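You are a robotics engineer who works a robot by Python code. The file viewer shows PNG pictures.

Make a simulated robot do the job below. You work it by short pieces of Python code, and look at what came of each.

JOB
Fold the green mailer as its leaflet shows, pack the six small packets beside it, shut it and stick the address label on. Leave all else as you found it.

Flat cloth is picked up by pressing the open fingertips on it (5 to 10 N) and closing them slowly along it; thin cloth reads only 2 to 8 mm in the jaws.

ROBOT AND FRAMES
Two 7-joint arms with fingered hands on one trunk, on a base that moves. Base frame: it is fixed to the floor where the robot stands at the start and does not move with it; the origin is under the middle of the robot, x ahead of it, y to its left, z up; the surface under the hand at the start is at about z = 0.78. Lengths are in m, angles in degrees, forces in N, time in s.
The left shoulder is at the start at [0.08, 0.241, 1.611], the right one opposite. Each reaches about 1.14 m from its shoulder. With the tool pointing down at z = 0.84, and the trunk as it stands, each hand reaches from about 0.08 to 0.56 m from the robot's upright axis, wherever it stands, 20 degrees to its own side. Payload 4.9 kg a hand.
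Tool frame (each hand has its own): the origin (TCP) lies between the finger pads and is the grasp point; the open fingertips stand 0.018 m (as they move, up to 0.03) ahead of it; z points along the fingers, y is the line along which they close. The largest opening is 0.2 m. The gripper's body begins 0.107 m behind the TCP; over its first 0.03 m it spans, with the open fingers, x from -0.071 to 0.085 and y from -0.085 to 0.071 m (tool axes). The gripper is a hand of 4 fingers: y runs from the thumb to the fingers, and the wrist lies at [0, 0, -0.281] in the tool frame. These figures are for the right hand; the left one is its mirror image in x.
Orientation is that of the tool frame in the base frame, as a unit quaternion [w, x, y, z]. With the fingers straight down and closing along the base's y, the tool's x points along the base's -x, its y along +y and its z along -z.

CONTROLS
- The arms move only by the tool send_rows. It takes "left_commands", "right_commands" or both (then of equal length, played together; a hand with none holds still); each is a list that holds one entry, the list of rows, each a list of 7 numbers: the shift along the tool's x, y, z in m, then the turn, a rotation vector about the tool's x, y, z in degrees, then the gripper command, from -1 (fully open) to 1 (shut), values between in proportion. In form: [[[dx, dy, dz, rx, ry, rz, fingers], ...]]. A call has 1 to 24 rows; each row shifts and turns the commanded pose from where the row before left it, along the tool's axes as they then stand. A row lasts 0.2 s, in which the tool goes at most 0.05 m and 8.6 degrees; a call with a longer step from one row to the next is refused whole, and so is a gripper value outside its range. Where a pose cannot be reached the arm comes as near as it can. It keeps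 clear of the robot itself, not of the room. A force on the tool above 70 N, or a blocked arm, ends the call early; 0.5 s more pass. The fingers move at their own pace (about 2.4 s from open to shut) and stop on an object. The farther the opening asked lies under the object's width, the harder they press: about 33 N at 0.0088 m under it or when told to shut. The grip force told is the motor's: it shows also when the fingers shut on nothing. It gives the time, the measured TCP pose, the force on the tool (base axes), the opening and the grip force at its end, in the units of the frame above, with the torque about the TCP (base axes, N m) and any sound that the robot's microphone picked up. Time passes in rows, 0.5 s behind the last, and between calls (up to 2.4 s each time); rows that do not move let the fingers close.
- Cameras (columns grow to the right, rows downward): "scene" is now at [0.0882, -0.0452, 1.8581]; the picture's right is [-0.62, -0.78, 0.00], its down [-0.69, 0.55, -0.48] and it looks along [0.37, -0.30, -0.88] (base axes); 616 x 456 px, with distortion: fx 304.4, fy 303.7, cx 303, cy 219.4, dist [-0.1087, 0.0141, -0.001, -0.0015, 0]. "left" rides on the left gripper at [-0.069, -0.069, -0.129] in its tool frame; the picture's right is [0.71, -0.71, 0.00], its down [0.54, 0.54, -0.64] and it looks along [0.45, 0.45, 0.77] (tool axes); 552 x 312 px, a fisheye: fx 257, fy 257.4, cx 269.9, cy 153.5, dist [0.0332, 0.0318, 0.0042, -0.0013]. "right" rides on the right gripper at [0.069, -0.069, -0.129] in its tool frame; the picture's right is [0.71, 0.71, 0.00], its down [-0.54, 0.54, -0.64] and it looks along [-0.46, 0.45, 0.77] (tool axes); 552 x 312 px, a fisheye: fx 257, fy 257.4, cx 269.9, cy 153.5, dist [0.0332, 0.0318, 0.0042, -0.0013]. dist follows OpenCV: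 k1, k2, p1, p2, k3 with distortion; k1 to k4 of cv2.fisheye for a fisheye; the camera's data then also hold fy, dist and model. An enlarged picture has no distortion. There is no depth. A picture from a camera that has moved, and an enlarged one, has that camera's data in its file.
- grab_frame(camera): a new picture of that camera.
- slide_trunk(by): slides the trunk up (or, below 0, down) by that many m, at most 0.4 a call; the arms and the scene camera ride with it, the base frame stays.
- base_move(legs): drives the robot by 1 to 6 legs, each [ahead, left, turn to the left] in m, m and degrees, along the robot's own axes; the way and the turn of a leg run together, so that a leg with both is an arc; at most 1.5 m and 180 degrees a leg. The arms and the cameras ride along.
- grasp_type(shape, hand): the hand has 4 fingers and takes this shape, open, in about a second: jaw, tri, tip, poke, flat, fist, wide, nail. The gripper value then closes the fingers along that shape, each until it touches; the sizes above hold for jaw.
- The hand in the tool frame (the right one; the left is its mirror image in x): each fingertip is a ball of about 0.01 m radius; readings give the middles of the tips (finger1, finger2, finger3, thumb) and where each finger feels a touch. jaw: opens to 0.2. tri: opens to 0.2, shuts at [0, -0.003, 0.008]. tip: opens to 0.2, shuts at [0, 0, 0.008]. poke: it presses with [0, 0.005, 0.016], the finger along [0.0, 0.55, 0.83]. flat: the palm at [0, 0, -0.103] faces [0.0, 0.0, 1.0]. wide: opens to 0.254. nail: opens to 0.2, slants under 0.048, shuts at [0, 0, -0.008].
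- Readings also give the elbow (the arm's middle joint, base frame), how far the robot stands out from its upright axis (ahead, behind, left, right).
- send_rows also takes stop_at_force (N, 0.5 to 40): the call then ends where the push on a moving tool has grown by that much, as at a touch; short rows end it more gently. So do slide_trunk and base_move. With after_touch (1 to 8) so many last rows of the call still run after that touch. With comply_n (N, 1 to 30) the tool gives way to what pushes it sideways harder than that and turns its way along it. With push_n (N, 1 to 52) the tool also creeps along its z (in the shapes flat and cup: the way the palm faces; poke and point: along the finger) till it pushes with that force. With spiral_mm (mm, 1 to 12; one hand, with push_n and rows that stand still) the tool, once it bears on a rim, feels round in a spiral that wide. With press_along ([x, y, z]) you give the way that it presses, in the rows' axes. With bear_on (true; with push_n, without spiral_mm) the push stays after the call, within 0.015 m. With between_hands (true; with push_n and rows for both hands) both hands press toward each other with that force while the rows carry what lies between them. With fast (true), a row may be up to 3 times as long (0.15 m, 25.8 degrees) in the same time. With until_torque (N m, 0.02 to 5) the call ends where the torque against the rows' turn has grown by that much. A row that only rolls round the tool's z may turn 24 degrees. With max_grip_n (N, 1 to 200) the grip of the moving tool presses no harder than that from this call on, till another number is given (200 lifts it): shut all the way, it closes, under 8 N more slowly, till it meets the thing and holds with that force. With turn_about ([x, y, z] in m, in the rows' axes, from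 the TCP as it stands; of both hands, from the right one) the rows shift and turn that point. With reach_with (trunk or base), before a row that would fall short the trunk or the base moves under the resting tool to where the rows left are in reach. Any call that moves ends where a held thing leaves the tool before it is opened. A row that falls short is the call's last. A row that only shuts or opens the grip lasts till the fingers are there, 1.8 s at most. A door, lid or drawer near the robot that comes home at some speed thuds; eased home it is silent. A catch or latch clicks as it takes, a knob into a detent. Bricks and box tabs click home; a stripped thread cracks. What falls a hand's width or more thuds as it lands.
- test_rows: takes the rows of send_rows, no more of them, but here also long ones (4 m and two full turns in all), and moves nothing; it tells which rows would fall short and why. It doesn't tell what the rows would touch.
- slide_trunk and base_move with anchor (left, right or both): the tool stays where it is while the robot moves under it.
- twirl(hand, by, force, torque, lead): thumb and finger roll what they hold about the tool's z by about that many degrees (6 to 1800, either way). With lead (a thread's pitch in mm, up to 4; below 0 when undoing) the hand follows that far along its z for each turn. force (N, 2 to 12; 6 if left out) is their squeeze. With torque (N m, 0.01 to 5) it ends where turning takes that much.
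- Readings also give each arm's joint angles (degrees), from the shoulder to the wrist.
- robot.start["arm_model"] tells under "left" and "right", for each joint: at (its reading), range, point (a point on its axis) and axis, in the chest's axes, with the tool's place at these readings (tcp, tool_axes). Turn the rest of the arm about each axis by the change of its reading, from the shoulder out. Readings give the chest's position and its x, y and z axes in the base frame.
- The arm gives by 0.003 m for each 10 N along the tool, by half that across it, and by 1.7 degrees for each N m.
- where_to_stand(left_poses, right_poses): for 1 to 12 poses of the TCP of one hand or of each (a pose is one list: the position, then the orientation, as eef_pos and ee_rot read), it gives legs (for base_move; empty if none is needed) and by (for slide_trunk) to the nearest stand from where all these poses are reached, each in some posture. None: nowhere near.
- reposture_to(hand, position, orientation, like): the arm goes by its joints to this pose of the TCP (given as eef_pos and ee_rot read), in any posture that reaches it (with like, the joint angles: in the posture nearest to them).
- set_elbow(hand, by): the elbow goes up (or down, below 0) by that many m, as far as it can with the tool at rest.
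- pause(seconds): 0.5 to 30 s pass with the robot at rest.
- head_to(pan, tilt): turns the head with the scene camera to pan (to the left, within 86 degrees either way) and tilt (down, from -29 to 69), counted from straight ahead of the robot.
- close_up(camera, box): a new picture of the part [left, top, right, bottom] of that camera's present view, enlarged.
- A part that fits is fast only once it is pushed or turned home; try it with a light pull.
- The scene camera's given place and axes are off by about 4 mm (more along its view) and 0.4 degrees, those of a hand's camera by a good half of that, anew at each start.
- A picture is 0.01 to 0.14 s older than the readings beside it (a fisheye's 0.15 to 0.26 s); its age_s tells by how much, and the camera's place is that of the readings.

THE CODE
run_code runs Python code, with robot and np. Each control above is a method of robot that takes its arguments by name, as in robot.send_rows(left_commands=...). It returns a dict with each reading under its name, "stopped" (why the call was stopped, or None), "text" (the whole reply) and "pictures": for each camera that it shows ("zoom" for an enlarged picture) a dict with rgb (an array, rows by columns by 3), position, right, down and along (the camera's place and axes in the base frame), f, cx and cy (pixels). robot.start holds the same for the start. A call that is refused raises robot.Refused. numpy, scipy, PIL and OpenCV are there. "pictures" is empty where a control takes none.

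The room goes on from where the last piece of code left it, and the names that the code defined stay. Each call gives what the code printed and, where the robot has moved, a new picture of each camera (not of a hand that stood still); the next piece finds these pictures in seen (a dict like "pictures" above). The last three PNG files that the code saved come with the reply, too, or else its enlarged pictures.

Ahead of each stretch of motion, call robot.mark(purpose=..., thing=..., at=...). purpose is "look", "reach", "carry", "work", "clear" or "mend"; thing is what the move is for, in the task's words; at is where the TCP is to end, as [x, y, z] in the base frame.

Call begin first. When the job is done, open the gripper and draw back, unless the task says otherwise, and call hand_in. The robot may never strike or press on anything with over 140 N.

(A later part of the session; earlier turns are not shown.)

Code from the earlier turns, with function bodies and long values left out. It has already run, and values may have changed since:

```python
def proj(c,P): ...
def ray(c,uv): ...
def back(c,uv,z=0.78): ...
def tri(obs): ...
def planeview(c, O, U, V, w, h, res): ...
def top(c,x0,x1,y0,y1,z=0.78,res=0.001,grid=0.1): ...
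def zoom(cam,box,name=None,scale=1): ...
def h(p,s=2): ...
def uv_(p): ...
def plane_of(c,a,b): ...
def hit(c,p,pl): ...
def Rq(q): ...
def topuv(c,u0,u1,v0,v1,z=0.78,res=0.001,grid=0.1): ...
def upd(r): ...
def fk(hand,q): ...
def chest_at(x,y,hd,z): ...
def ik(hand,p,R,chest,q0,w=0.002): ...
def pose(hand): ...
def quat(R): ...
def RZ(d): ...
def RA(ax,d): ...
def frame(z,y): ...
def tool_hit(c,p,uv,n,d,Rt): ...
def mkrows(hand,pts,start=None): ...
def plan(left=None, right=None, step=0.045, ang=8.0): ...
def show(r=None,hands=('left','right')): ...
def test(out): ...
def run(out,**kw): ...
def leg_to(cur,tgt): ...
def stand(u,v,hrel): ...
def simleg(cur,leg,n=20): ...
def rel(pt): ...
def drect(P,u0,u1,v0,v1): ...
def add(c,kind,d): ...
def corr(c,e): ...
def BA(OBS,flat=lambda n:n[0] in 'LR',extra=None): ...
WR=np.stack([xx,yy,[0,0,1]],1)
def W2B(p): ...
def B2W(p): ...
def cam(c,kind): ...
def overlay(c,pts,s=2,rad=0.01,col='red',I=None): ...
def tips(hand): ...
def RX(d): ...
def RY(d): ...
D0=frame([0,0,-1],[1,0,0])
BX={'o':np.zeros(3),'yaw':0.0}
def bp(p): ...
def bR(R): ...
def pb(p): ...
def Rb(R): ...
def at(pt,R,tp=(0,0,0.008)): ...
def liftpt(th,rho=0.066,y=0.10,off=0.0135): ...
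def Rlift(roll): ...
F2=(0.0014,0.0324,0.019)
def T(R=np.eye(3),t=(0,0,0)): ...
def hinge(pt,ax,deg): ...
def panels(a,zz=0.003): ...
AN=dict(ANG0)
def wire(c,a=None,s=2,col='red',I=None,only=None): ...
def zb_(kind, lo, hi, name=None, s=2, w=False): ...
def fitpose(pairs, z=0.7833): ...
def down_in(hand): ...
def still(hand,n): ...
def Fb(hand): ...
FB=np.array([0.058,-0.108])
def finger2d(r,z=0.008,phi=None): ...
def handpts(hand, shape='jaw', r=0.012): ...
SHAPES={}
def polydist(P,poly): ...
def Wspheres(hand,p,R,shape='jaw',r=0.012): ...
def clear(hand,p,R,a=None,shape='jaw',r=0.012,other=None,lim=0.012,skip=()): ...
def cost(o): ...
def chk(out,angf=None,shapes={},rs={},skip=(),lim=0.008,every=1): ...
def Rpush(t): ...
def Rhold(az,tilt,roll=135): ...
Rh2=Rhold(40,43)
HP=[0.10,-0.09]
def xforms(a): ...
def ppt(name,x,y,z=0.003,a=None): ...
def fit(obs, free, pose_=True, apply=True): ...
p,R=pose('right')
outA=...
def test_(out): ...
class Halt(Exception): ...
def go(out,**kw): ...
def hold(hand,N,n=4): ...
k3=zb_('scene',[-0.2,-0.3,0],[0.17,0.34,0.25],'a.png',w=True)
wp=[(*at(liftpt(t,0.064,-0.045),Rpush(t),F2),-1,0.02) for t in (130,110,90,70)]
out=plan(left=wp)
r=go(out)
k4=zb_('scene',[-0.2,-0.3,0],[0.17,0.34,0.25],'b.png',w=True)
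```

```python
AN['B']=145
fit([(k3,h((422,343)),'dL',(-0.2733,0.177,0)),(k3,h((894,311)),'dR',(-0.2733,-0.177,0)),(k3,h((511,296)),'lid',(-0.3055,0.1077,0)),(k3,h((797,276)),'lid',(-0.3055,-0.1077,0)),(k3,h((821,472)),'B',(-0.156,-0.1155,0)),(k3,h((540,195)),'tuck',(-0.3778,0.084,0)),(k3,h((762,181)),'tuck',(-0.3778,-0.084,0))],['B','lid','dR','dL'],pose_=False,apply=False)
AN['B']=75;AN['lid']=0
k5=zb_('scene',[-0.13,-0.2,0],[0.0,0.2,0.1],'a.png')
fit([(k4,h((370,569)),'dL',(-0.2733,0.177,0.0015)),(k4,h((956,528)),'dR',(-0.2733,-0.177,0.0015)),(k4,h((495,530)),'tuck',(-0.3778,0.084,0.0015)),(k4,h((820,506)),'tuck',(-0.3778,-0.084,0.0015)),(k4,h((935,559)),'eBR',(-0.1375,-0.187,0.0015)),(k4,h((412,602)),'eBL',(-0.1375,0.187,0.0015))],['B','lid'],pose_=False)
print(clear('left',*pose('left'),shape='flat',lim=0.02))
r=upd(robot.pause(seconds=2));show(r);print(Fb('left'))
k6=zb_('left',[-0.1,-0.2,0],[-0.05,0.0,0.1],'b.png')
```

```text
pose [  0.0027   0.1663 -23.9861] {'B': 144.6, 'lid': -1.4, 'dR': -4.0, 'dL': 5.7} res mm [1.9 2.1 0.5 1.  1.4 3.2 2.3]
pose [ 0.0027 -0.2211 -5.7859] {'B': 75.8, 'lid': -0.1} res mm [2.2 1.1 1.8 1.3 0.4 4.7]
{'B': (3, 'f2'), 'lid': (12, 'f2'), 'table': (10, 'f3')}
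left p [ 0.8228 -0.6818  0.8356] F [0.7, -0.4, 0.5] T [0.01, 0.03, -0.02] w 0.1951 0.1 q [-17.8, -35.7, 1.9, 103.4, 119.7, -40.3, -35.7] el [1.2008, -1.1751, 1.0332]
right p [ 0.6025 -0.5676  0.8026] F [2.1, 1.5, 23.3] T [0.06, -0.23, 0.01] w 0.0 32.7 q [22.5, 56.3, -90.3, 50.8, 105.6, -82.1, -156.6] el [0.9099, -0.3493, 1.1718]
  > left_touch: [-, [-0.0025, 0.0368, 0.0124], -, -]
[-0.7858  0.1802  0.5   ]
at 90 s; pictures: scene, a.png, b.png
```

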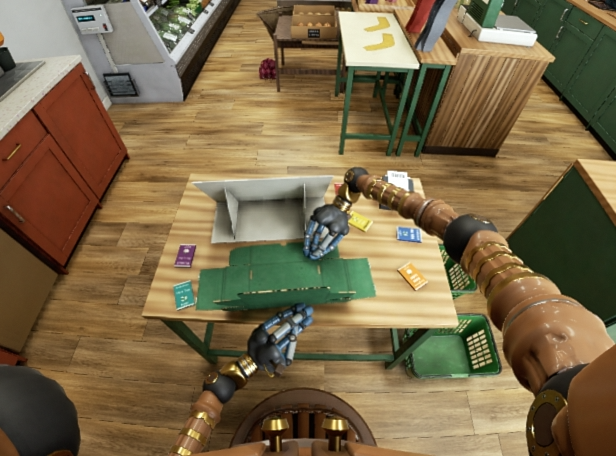

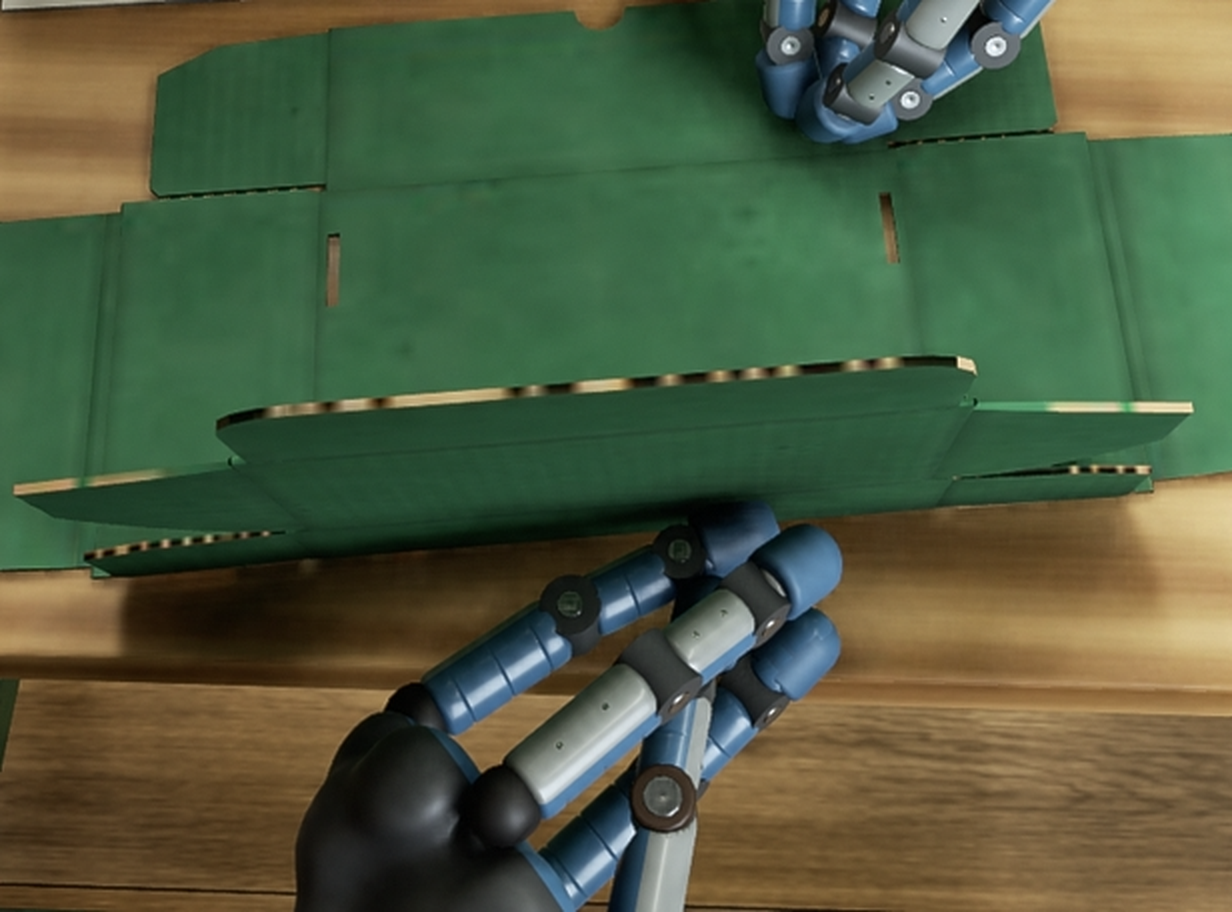

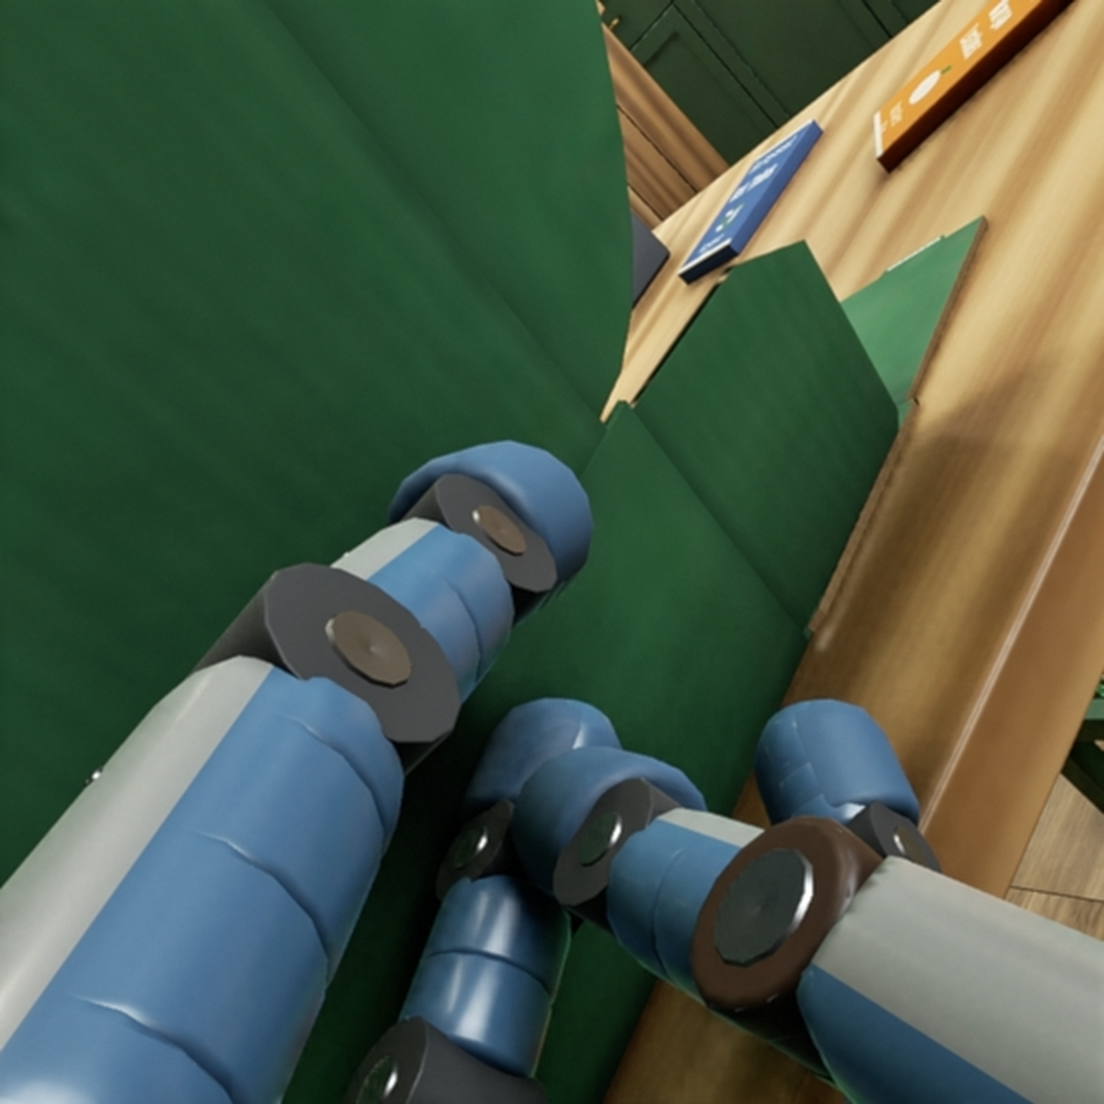

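```python
robot.mark(purpose='clear',thing='green mailer: back wall',at=bp([-0.19,0.05,0.05]).tolist())
out=plan(left=[at([-0.175,0.01,0.045],Rpush(70),F2)],step=0.015);out['left']+=[out['left'][-1]]*3
r=go(out);print(Fb('left'))
k4=zb_('scene',[-0.2,-0.3,0],[0.17,0.34,0.25],'b.png',w=True)
r=upd(robot.pause(seconds=2));print(Fb('left'))
k5=zb_('scene',[-0.2,-0.3,0],[0.17,0.34,0.25],'c.png',w=True)
```

```text
left err mm [0.9 0.3 1. ] deg 0.24
left p [ 0.8711 -0.7537  0.8274] F [0.1, -0.2, 0.0] T [0.01, -0.02, 0.0] w 0.1951 0.0 q [-15.6, -43.9, 4.8, 104.3, 123.8, -48.2, -41.1] el [1.2466, -1.2, 1.07]
[-0.1536  0.1625  0.    ]
[-0.3651  0.5164  0.2   ]
at 94 s; pictures: scene, left, b.png, c.png
```

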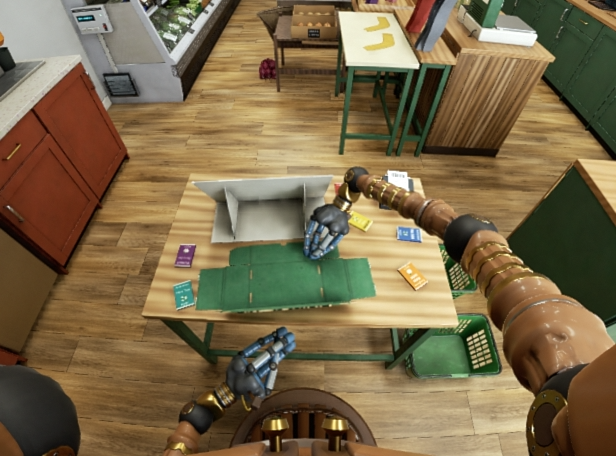

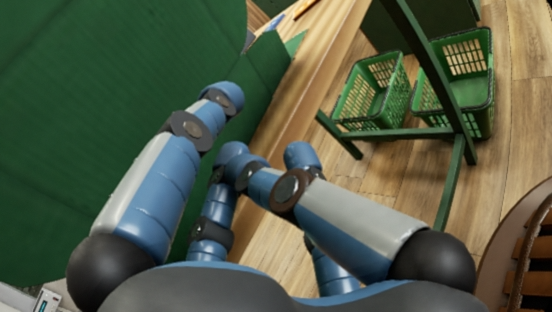

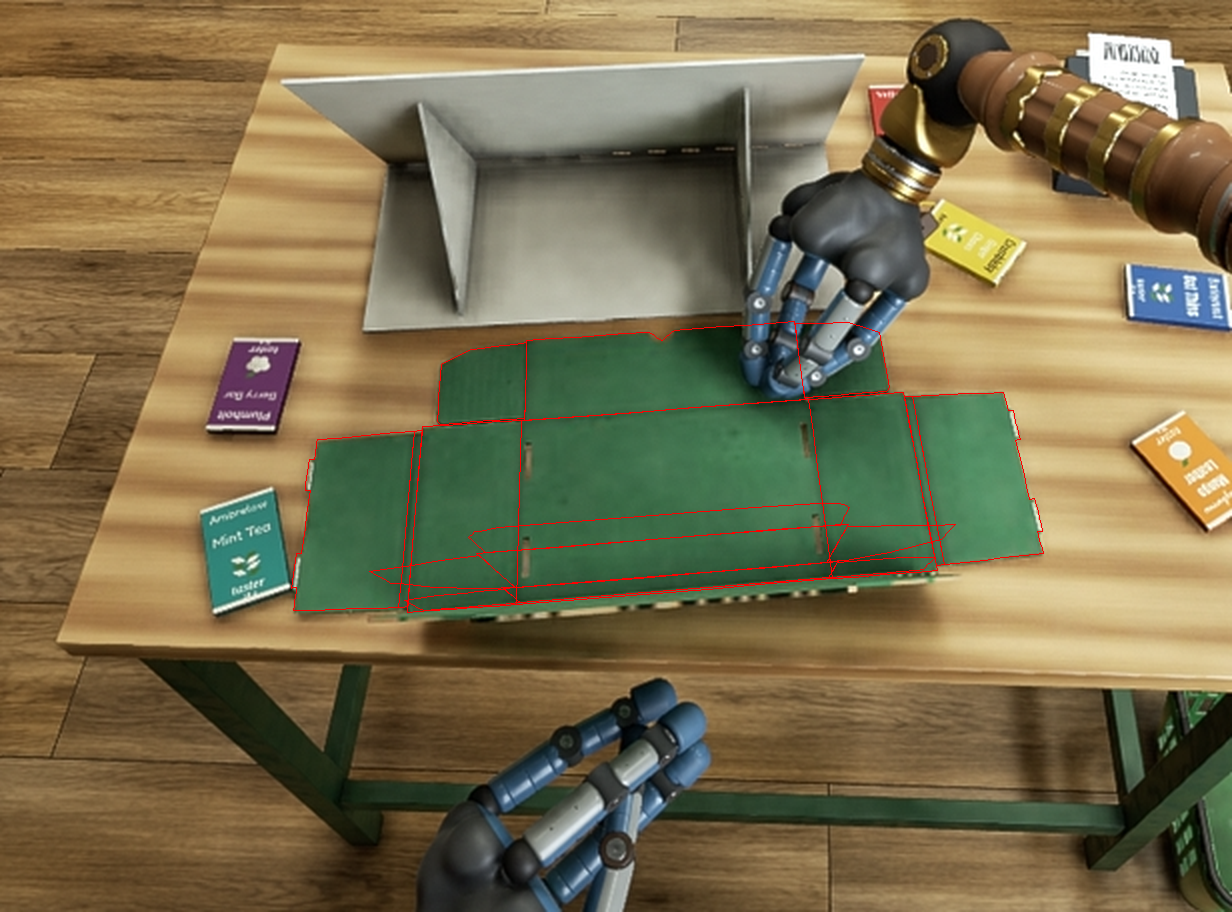

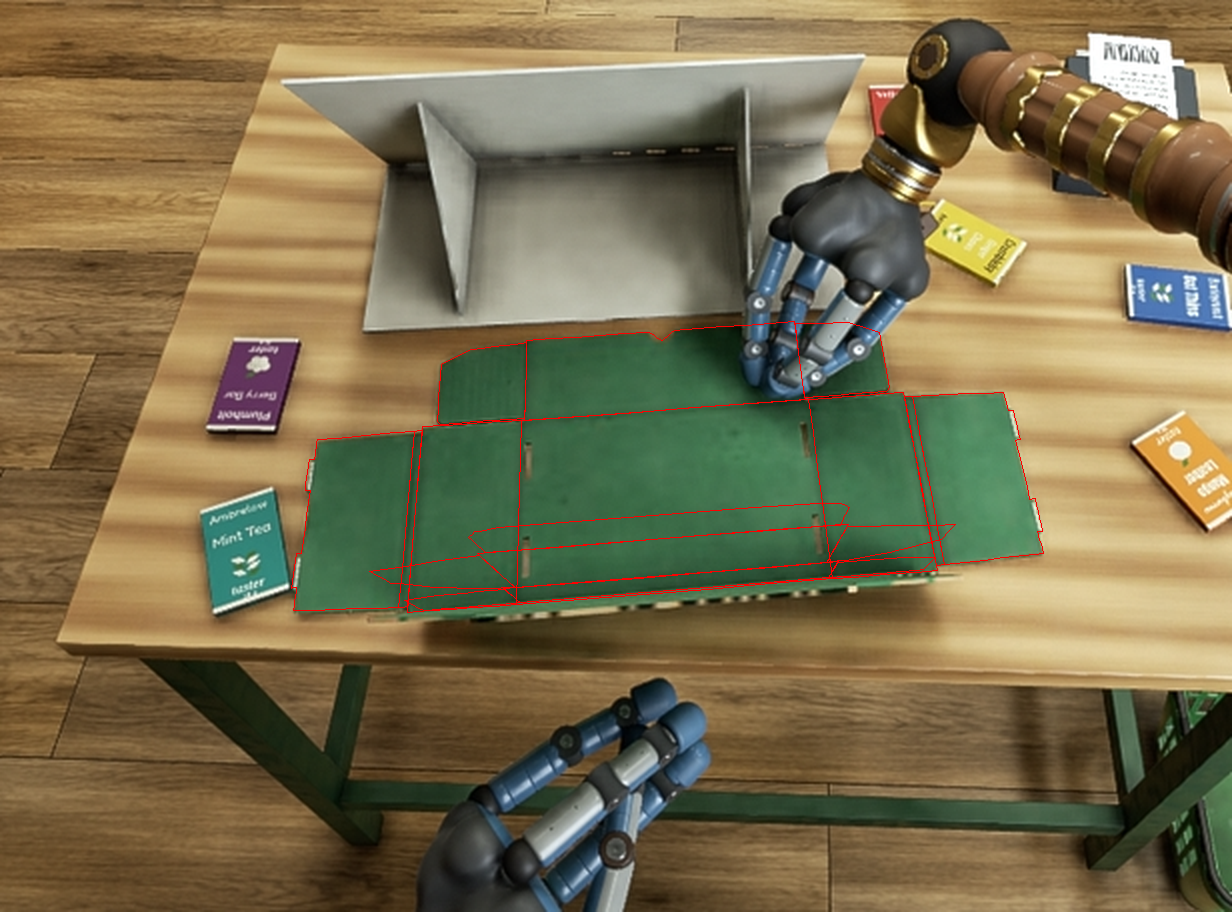

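```python
AN['B']=67;AN['lid']=0;AN['oL']=0
k5=zb_('scene',[-0.16,0.05,0],[-0.05,0.22,0.06],'a.png')
k6=zb_('scene',[-0.16,-0.22,0],[-0.05,-0.05,0.06],'b.png')
wire(k5).save('c.png')
```

```text
at 94 s; pictures: a.png, b.png, c.png
```

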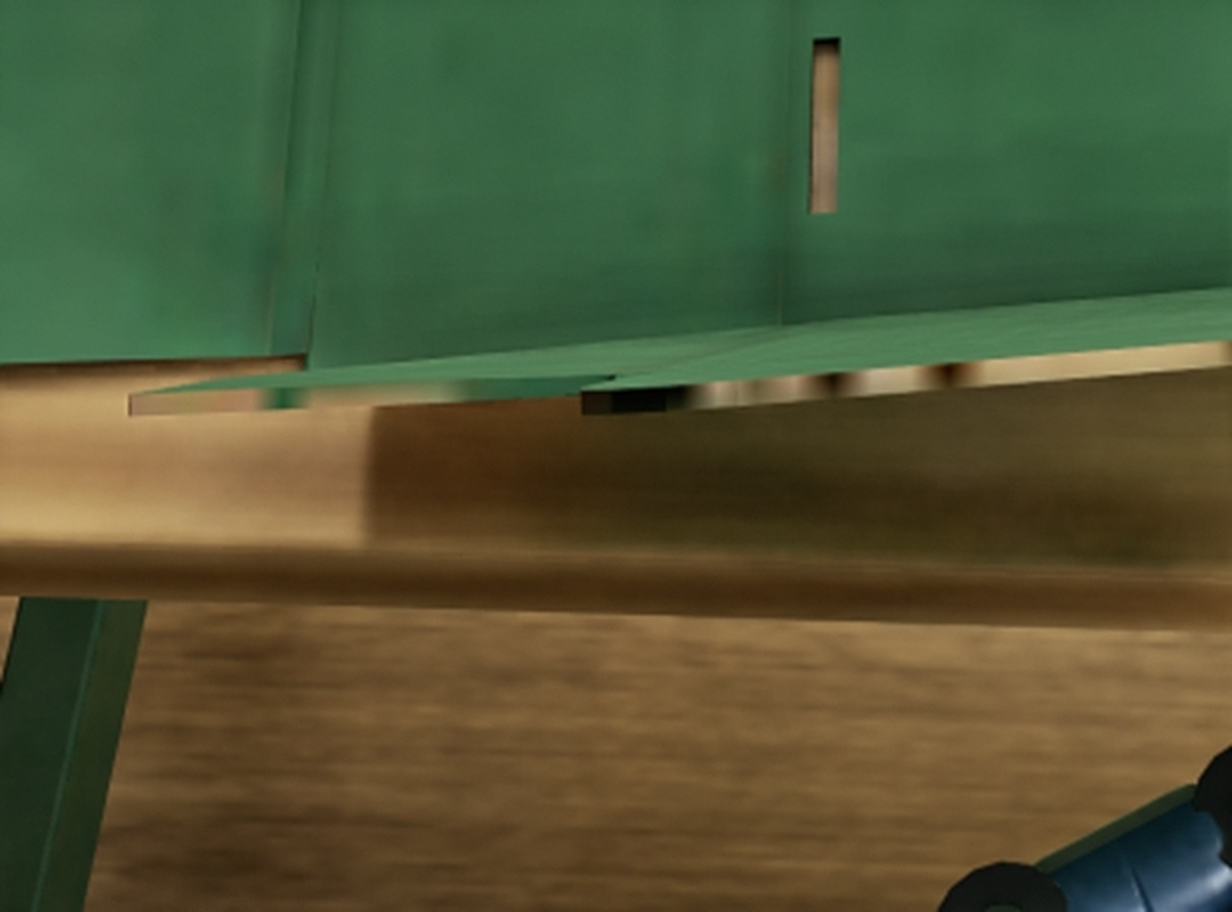

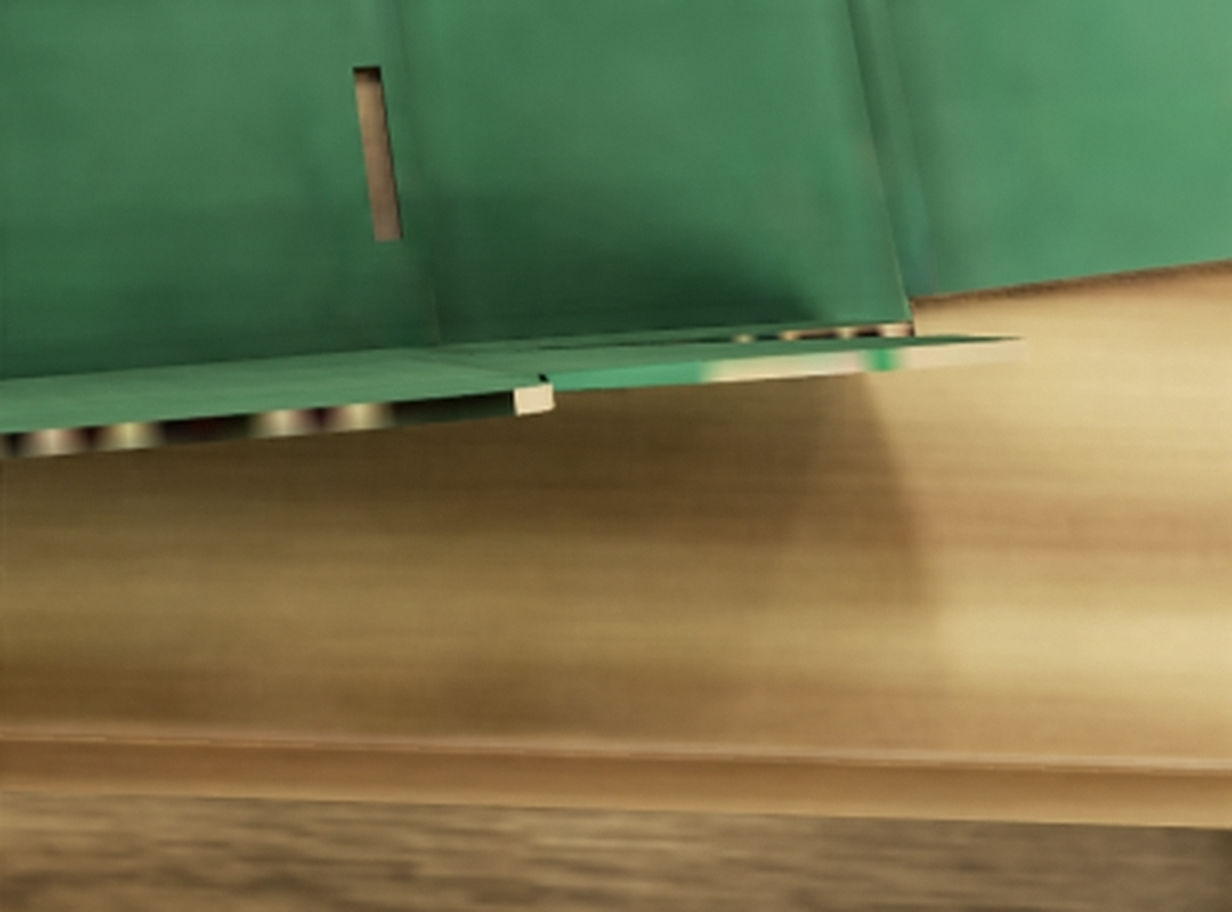

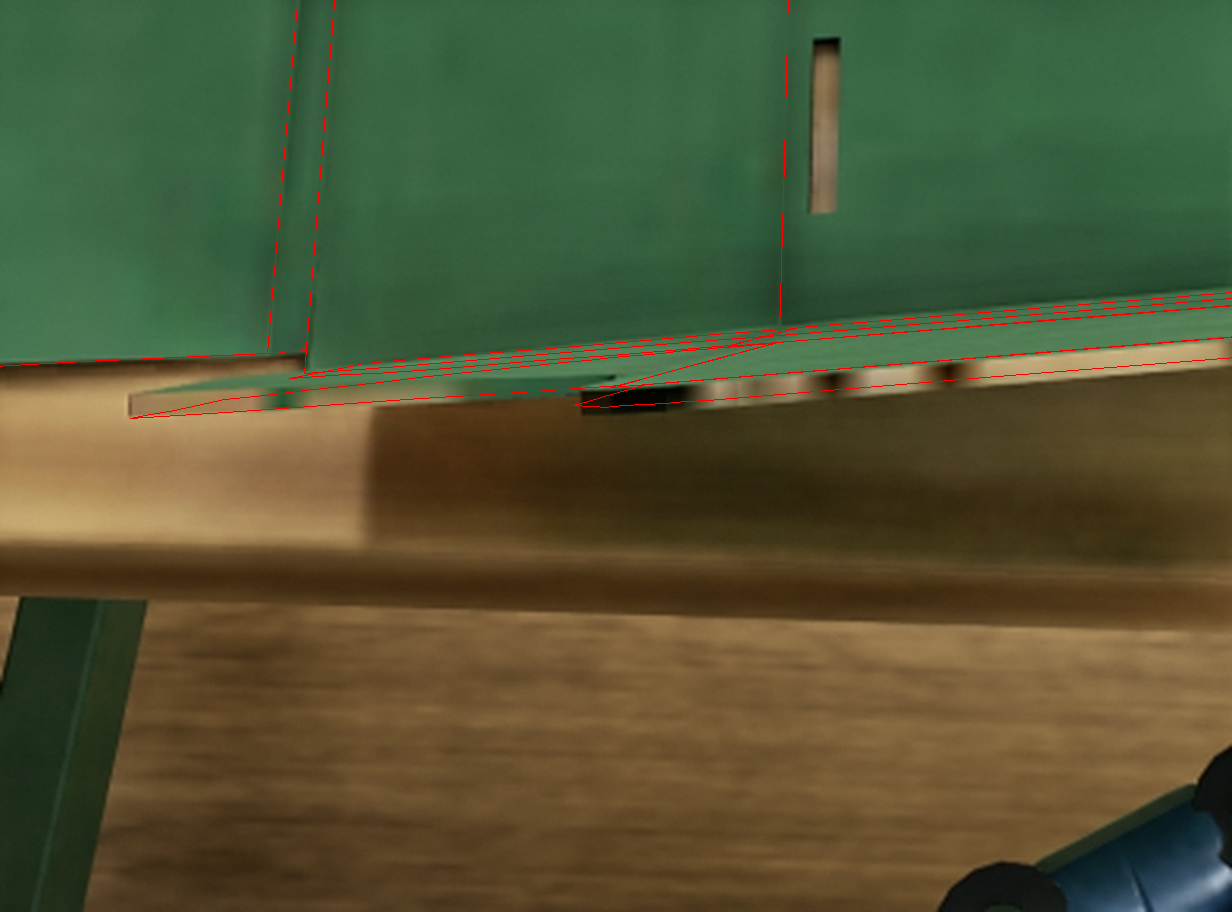

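```python
AN['B']=66.5;AN['eBL']=3;AN['dL']=3
p,R=pose('right')
Rp=Rhold(20,30)
outA=plan(right=[(p+[0,0,0.012],R,1.0),(*at([0.03,-0.04,0.034],Rhold(30,36)),1.0),(*at([-0.05,-0.015,0.026],Rp),1.0)],
   left=[at([-0.19,0.14,0.07],RZ(25)@RX(-80)@D0,F2),at([-0.17,0.255,0.14],RZ(10)@RX(-45)@D0,F2),at([0.0,0.24,0.17],RX(-8)@D0,F2)],step=0.045,ang=8)
chk(outA,shapes={'left':'flat'},skip=());t=test(outA)
for hx in(-0.058,-0.064,-0.07): print(hx,clear('right',*at([hx,-0.015,0.026],Rp)))
```

```text
0 [('right', {'base': (6, 'f1'), 'F': (-1, 'th'), 'eFR': (4, 'f1'), 'table': (2, 'th')})]
1 [('right', {'base': (8, 'f1'), 'F': (2, 'th'), 'eFR': (7, 'f1'), 'table': (5, 'th')})]
2 [('right', {'F': (5, 'th')})]
13 [('right', {'base': (7, 'f1')})]
14 rows: every row is in reach
left fingertips at the last pose, as now bent (base frame): [[0.634, -0.893, 0.953], [0.596, -0.916, 0.948], [0.618, -0.954, 0.944], [0.604, -0.921, 0.977]]
right fingertips at the last pose, as now bent (base frame): [[0.732, -0.684, 0.793], [0.729, -0.693, 0.799], [0.717, -0.695, 0.798], [0.719, -0.684, 0.794]]
-0.058 {'base': (7, 'f1'), 'B': (5, 'f2'), 'lid': (4, 'f2'), 'table': (10, 'f1')}
-0.064 {'base': (7, 'f1'), 'B': (0, 'f2'), 'lid': (-2, 'f2'), 'table': (10, 'f1')}
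-0.07 {'base': (7, 'f1'), 'B': (-5, 'f2'), 'lid': (-7, 'f2'), 'table': (10, 'f1')}
at 94 s; pictures: scene
```

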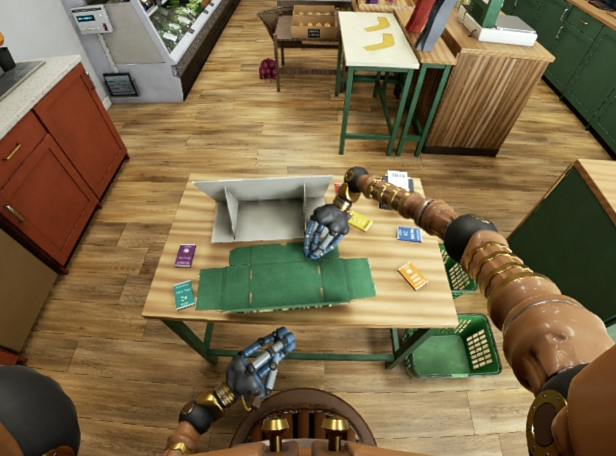

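```python
Rp=Rhold(45,32)
for hx in(-0.06,-0.066,-0.07): print(hx,clear('right',*at([hx,-0.008,0.026],Rp)))
p,R=pose('right')
outA=plan(right=[(p+[0,0,0.012],R,1.0),(*at([0.03,-0.04,0.034],Rhold(42,36)),1.0),(*at([-0.055,-0.008,0.026],Rp),1.0)],
   left=[at([-0.19,0.14,0.07],RZ(25)@RX(-80)@D0,F2),at([-0.17,0.255,0.14],RZ(10)@RX(-45)@D0,F2),at([0.0,0.24,0.17],RX(-8)@D0,F2)],step=0.045,ang=8)
pe,Re=at([-0.066,-0.008,0.026],Rp);pe=pe+WR@np.array([-0.048,-0.012,0])
n=7;p0=outA['right'][-1][0]
outA['right']+=[(p0+(pe-p0)*(i+1)/n,Re,1.0) for i in range(n)];outA['left']+=[outA['left'][-1]]*n
robot.mark(purpose='work',thing='green mailer (draw it away from the leaflet)',at=pe.tolist())
r=go(outA)
BX['o']=BX['o']+[-0.048,-0.012,0]
robot.mark(purpose='reach',thing='green mailer: front wall',at=bp([0.14,0.07,0.01]).tolist())
r=upd(robot.grasp_type(shape='nail',hand='left'));print(r['left_fingertips'])
k4=zb_('scene',[-0.2,-0.3,0],[0.17,0.34,0.25],'b.png',w=True)
```

```text
-0.06 {'base': (7, 'f1'), 'B': (4, 'f2'), 'lid': (9, 'f2'), 'table': (10, 'f1')}
-0.066 {'base': (7, 'f1'), 'B': (-1, 'f2'), 'lid': (3, 'f2'), 'table': (10, 'f1')}
-0.07 {'base': (7, 'f1'), 'B': (-5, 'f2'), 'lid': (0, 'f2'), 'table': (10, 'f1')}
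left err mm [ 3.  -2.7 -2.8] deg 0.37
right err mm [ 1.7 -2.1 -7.6] deg 0.32
left p [ 0.6331 -0.9288  0.9662] F [0.7, 0.4, 0.1] T [0.01, -0.01, 0.01] w 0.1951 0.1 q [-96.5, -50.7, 82.9, 129.8, 60.2, -103.2, 49.0] el [0.8297, -1.3119, 1.1326]
right p [ 0.7832 -0.7015  0.8052] F [-1.9, 1.0, 3.6] T [0.02, -0.01, 0.0] w 0.0 33.0 q [39.8, 54.6, -111.4, 100.5, 82.0, -69.1, -122.1] el [0.9974, -0.2858, 1.1502]
[[-0.139, 0.0005, -0.0069], [-0.0001, 0.1082, 0.0094], [0.1404, 0.0003, -0.0085], [0.0005, -0.1055, 0.0109]]
at 100 s; pictures: scene, right, left, b.png
```

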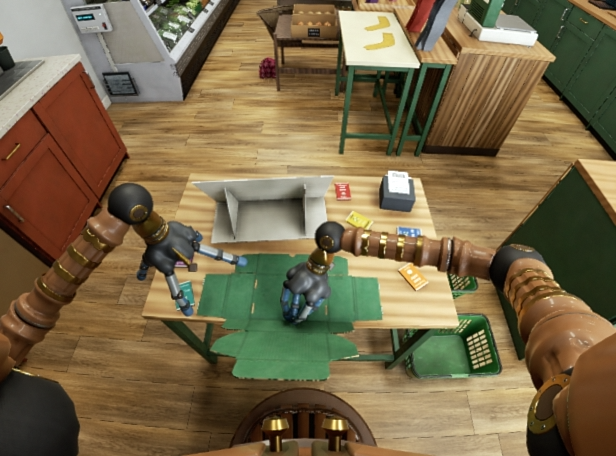

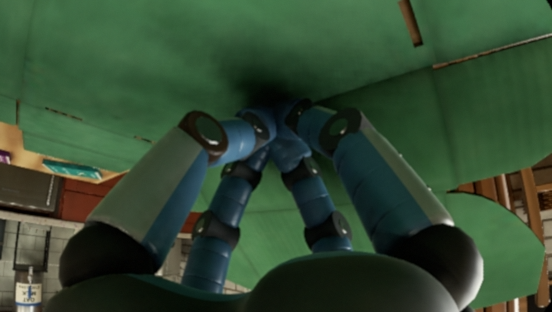

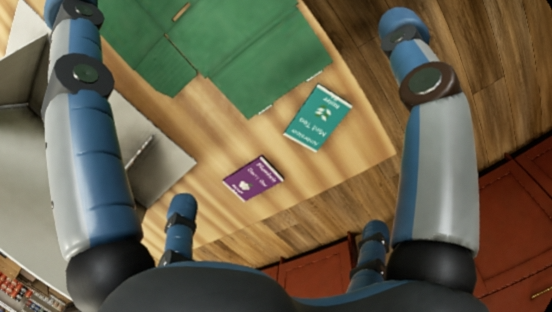

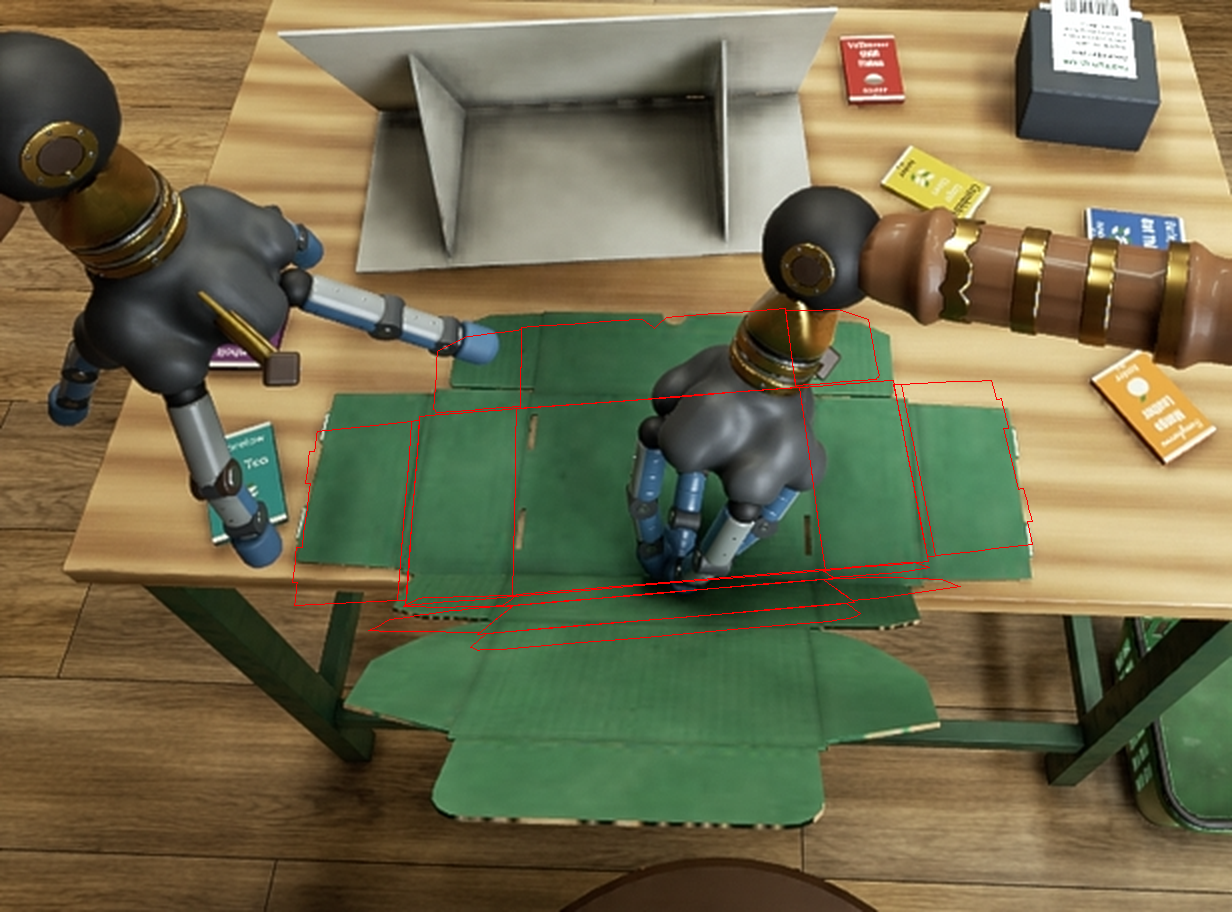

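```python
AN['B']=48
fit([(k4,h((332,394)),'iL',(0.0706,0.281)),(k4,h((298,562)),'iL',(-0.0706,0.281)),(k4,h((1009,408)),'iR',(0.0706,-0.281)),(k4,h((1031,577)),'iR',(-0.0706,-0.281)),(k4,h((543,313)),'F',(0.155,0.1155)),(k4,h((534,392)),'base',(0.0783,0.116)),
 (k4,h((346,707)),'dL',(-0.2733,0.177)),(k4,h((940,723)),'dR',(-0.2733,-0.177)),(k4,h((918,621)),'eBR',(-0.1375,-0.187))],['B'])
print(pb(tips('right')),'table edge in box frame',pb(W2B([-0.1275+0.042*0.15,0.15,0])),pb(W2B([-0.1275-0.042*0.08,-0.08,0])))
for az,tl,hx in[(-15,22,-0.04),(0,25,-0.04),(-5,28,-0.035)]:
    print(az,tl,hx,[clear('right',*at([hx,-0.05,0.017],Rhold(az,tl)),dict(AN,B=66,F=f),lim=0.02,skip=('base','table')) for f in(120,140,165)])
```

```text
pose [-0.0419  0.0324 -1.9406] {'B': 47.6} res mm [2.6 2.3 1.  0.8 0.9 1.6 0.8 1.  2.2]
[[-0.0729 -0.0216  0.0141]
 [-0.0799 -0.0132  0.0222]
 [-0.0732 -0.003   0.0211]
 [-0.0661 -0.0117  0.0163]] table edge in box frame [-0.0832  0.1149  0.    ] [-0.0851 -0.1153  0.    ]
-15 22 -0.04 [{'B': (-6, 'f1'), 'lid': (2, 'f1'), 'eBR': (5, 'f1'), 'dR': (2, 'f1')}, {'F': (15, 'f3'), 'B': (-6, 'f1'), 'lid': (2, 'f1'), 'eBR': (5, 'f1'), 'dR': (2, 'f1')}, {'F': (17, 'f3'), 'B': (-6, 'f1'), 'lid': (2, 'f1'), 'eBR': (5, 'f1'), 'dR': (2, 'f1')}]
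0 25 -0.04 [{'B': (4, 'f1'), 'lid': (18, 'f2'), 'eBR': (7, 'f1'), 'dR': (19, 'f1')}, {'F': (7, 'th'), 'B': (4, 'f1'), 'lid': (18, 'f2'), 'eFR': (9, 'th'), 'eBR': (7, 'f1'), 'dR': (19, 'f1')}, {'F': (8, 'th'), 'B': (4, 'f1'), 'lid': (18, 'f2'), 'eFR': (14, 'th'), 'eBR': (7, 'f1'), 'dR': (19, 'f1')}]
-5 28 -0.035 [{'B': (3, 'f1'), 'lid': (18, 'f1'), 'eBR': (7, 'f1'), 'dR': (17, 'f1')}, {'F': (7, 'th'), 'B': (3, 'f1'), 'lid': (18, 'f1'), 'eFR': (9, 'th'), 'eBR': (7, 'f1'), 'dR': (17, 'f1')}, {'F': (6, 'th'), 'B': (3, 'f1'), 'lid': (18, 'f1'), 'eFR': (10, 'th'), 'eBR': (7, 'f1'), 'dR': (17, 'f1')}]
at 100 s; pictures: none, as the robot has not moved
```

```python
def nailJ(i,r):
    if i in(0,2): return np.array([FB,(0.108,-0.065),(0.131,-0.032),(0.142,-0.007)])
    return finger2d(r)
SHAPES['nail']=nailJ
AN['B']=60
p,R=pose('right');HP=[-0.04,-0.05];Rh=Rhold(0,25)
Rn=RY(5)@D0
out=plan(right=[(*at([-0.05,-0.025,0.032],Rhold(30,30)),1.0),(*at([*HP,0.026],Rh),1.0)],
  left=[(*at([0.075,0.21,0.15],RY(2)@RX(-6)@D0),0.6),(*at([0.13,0.085,0.075],Rn),0.6)],step=0.025,ang=6)
chk(out,shapes={'left':'nail'},rs={'left':0.06},lim=0.015,skip=('base','table'))
robot.mark(purpose='reach',thing='green mailer: front wall',at=bp([0.14,0.08,0.01]).tolist())
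r=go(out)
r=hold('right',28);print(r['left_fingertips'],r['left_gripper_width'],pb(tips('left')))
k4=zb_('scene',[-0.2,-0.3,0],[0.17,0.34,0.25],'b.png',w=True)
k5=zb_('left',[0.08,0.02,0.0],[0.18,0.15,0.12],'c.png',w=True)
```

```text
0 [('right', {'B': (-1, 'f2'), 'lid': (10, 'f2')})]
1 [('right', {'B': (4, 'f2'), 'lid': (14, 'f2')})]
2 [('right', {'B': (9, 'f2')})]
3 [('right', {'B': (14, 'f2')})]
11 [('right', {'B': (13, 'f1'), 'eBR': (15, 'f1')})]
Traceback (most recent call last):
  File "code51", line 13, in <module>
    r=go(out)
  File "code43", line 12, in go
    if 'every row is in reach' not in t['text']: raise Halt(t['text'][:600])
                                                 ^^^^^^^^^^^^^^^^^^^^^^^^^^^
Halt: left hand would fall short: row 3, 4, 5, 6, 7, 8, 9, 10, 11, 12 (row 3: joint 1 at its end (1 is at the shoulder); short by 0.01 m and 1.0 degrees; another posture of the arm reaches the last pose; with reach_with the robot looks for a place from which the rows are in reach)
left fingertips at the last pose, as now bent (base frame): [[0.612, -0.586, 0.872], [0.459, -0.674, 0.847], [0.503, -0.847, 0.874], [0.659, -0.758, 0.864]]
right fingertips at the last pose, as now bent (base frame): [[0.782, -0.656, 0.8], [0.776, -0.666, 0.806], [0.763, -0.663, 0.805], [0.77, -0.653, 0.801]]
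at 100 s; pictures: scene
```

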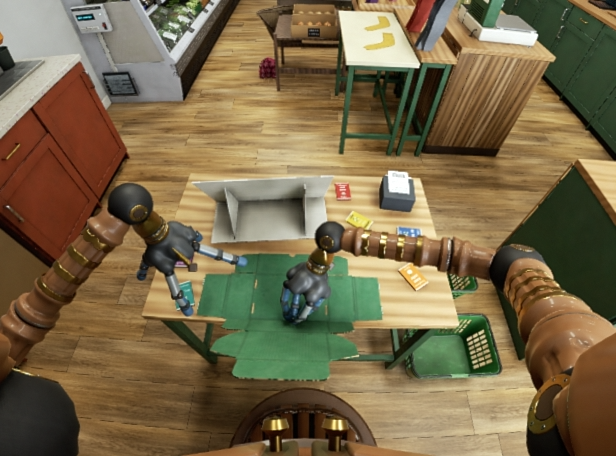

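```python
robot.mark(purpose='reach',thing='green mailer: floor',at=bp([*HP,0.02]).tolist())
r=go(plan(right=[(*at([-0.05,-0.025,0.032],Rhold(30,30)),1.0),(*at([*HP,0.028],Rh),1.0)],step=0.025,ang=7))
robot.mark(purpose='reach',thing='green mailer: front wall',at=bp([0.14,0.08,0.01]).tolist())
r=upd(robot.slide_trunk(by=0.15,anchor='both'));show(r);print(r['chest position'],pb(tips('right')))
out=plan(left=[(*at([0.075,0.21,0.15],RY(2)@RX(-6)@D0),0.6),(*at([0.13,0.085,0.075],Rn),0.6)],step=0.025,ang=6)
t=test(out)
k4=zb_('scene',[-0.2,-0.3,0],[0.17,0.34,0.25],'b.png',w=True)
```

```text
right err mm [ 0.4  2.1 -2.8] deg 0.24
right p [ 0.7734 -0.6532  0.8125] F [0.5, -0.5, 0.5] T [-0.01, -0.02, -0.01] w 0.0 32.9 q [60.1, 49.2, -119.2, 117.2, 50.4, -64.9, -66.9] el [1.1213, -0.2594, 1.113]
left p [ 0.6336 -0.9271  0.9673] F [0.3, -0.6, -0.5] T [0.02, -0.03, 0.02] w 0.199 0.1 q [-90.8, -46.1, 67.4, 117.3, 48.1, -88.8, 40.5] el [0.8756, -1.2976, 1.2487]
right p [ 0.7727 -0.6539  0.8118] F [-0.3, -0.5, -0.1] T [0.01, -0.01, -0.04] w 0.0 33.3 q [58.6, 42.3, -125.5, 97.2, 48.3, -50.7, -76.4] el [1.1211, -0.305, 1.2212]
[1.1849, -0.8304, 1.5687] [[-0.048  -0.0559  0.0208]
 [-0.0459 -0.0442  0.0276]
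 [-0.0337 -0.0432  0.0263]
 [-0.036  -0.0547  0.0228]]
12 rows: every row is in reach
left fingertips at the last pose, as now bent (base frame): [[0.616, -0.582, 0.875], [0.461, -0.675, 0.845], [0.504, -0.851, 0.875], [0.663, -0.76, 0.864]]
at 105 s; pictures: scene, right, b.png
```

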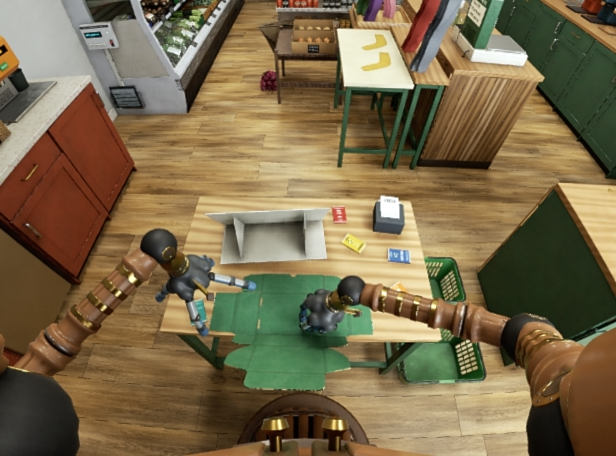

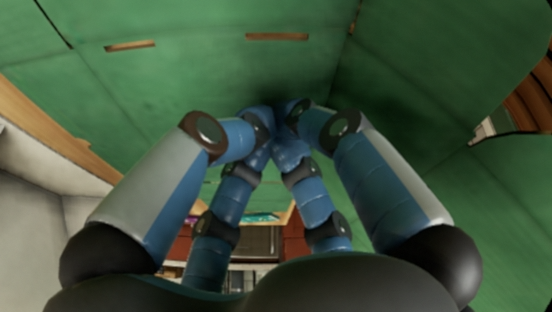

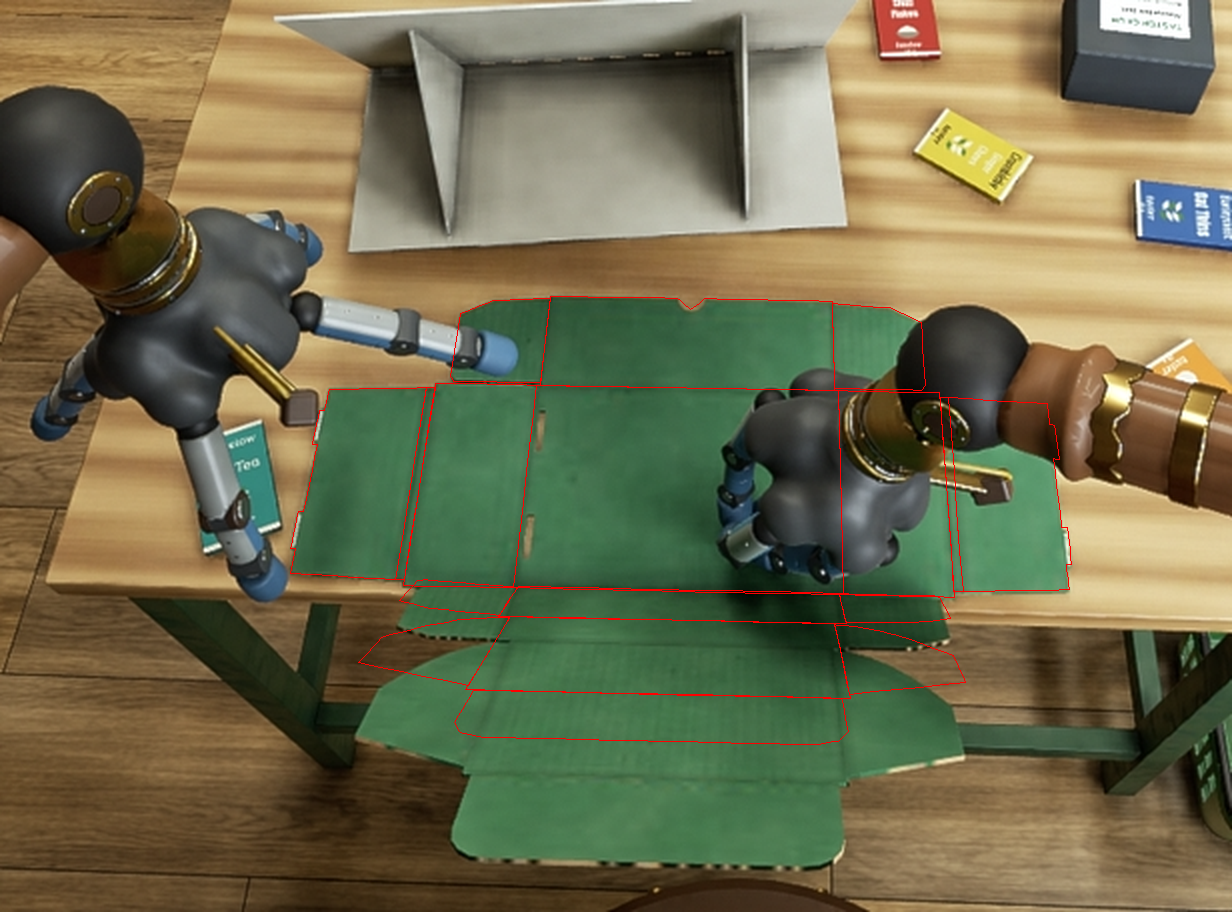

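```python
AN['B']=45
fit([(k4,h((329,390)),'iL',(0.0706,0.281)),(k4,h((291,573)),'iL',(-0.0706,0.281)),(k4,h((1069,590)),'iR',(-0.0706,-0.281)),(k4,h((550,296)),'F',(0.155,0.1155)),(k4,h((833,302)),'F',(0.155,-0.1155)),(k4,h((541,383)),'base',(0.0783,0.116)),
 (k4,h((356,735)),'dL',(-0.2733,0.177)),(k4,h((964,756)),'dR',(-0.2733,-0.177)),(k4,h((949,640)),'eBR',(-0.1375,-0.187))],['B'])
out=plan(left=[(*at([0.075,0.21,0.15],RY(2)@RX(-6)@D0),0.6),(*at([0.13,0.085,0.075],Rn),0.6)],right=[None,(*at([*HP,0.022],Rh),1.0)],step=0.02,ang=6)
r=go(out)
r=hold('right',28);print(r['left_fingertips'],r['left_gripper_width'],pb(tips('left')))
k4=zb_('scene',[-0.1,-0.2,0],[0.2,0.3,0.2],'b.png',w=True)
k5=zb_('left',[0.08,0.02,0.0],[0.18,0.15,0.12],'c.png',w=True)
```

```text
pose [-0.0421  0.0325 -2.0499] {'B': 47.8} res mm [0.8 0.3 0.6 0.5 0.3 1.2 0.2 0.2 1.1]
left err mm [-1.7 -2.  -0.4] deg 0.33
right err mm [0.1 0.8 0.1] deg 0.26
left p [ 0.5605 -0.7187  0.8626] F [-0.4, 0.2, 0.6] T [0.01, 0.0, -0.02] w 0.0401 0.1 q [-53.2, 24.9, 61.1, 79.0, -22.3, -96.1, -7.1] el [0.9388, -0.836, 1.172]
right p [ 0.7734 -0.6548  0.8094] F [0.3, -0.6, -0.1] T [0.02, -0.03, 0.02] w 0.0 33.0 q [58.3, 41.9, -125.4, 96.9, 47.8, -50.7, -76.2] el [1.1237, -0.3076, 1.2223]
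right err mm [-1.2  0.7 -4.8] deg 0.25
right p [ 0.7722 -0.6541  0.8046] F [4.7, 3.8, 27.0] T [0.01, -0.22, -0.01] w 0.0 33.4 q [57.9, 41.7, -125.3, 95.6, 48.6, -49.8, -77.0] el [1.1194, -0.3094, 1.22]
hold tips [[-0.0468, -0.0551, 0.0143], [-0.0453, -0.0437, 0.0199], [-0.033, -0.043, 0.0191], [-0.0353, -0.0544, 0.0156]]
[[-0.1425, -0.0001, -0.0106], [-0.0001, 0.0303, -0.0081], [0.1443, -0.0009, -0.0112], [-0.0001, -0.0303, -0.0077]] 0.0401 [[ 0.1303 -0.0566  0.0925]
 [ 0.1598  0.0859  0.0879]
 [ 0.1285  0.2302  0.0941]
 [ 0.0994  0.0857  0.0926]]
at 113 s; pictures: scene, right, left, b.png, c.png
```

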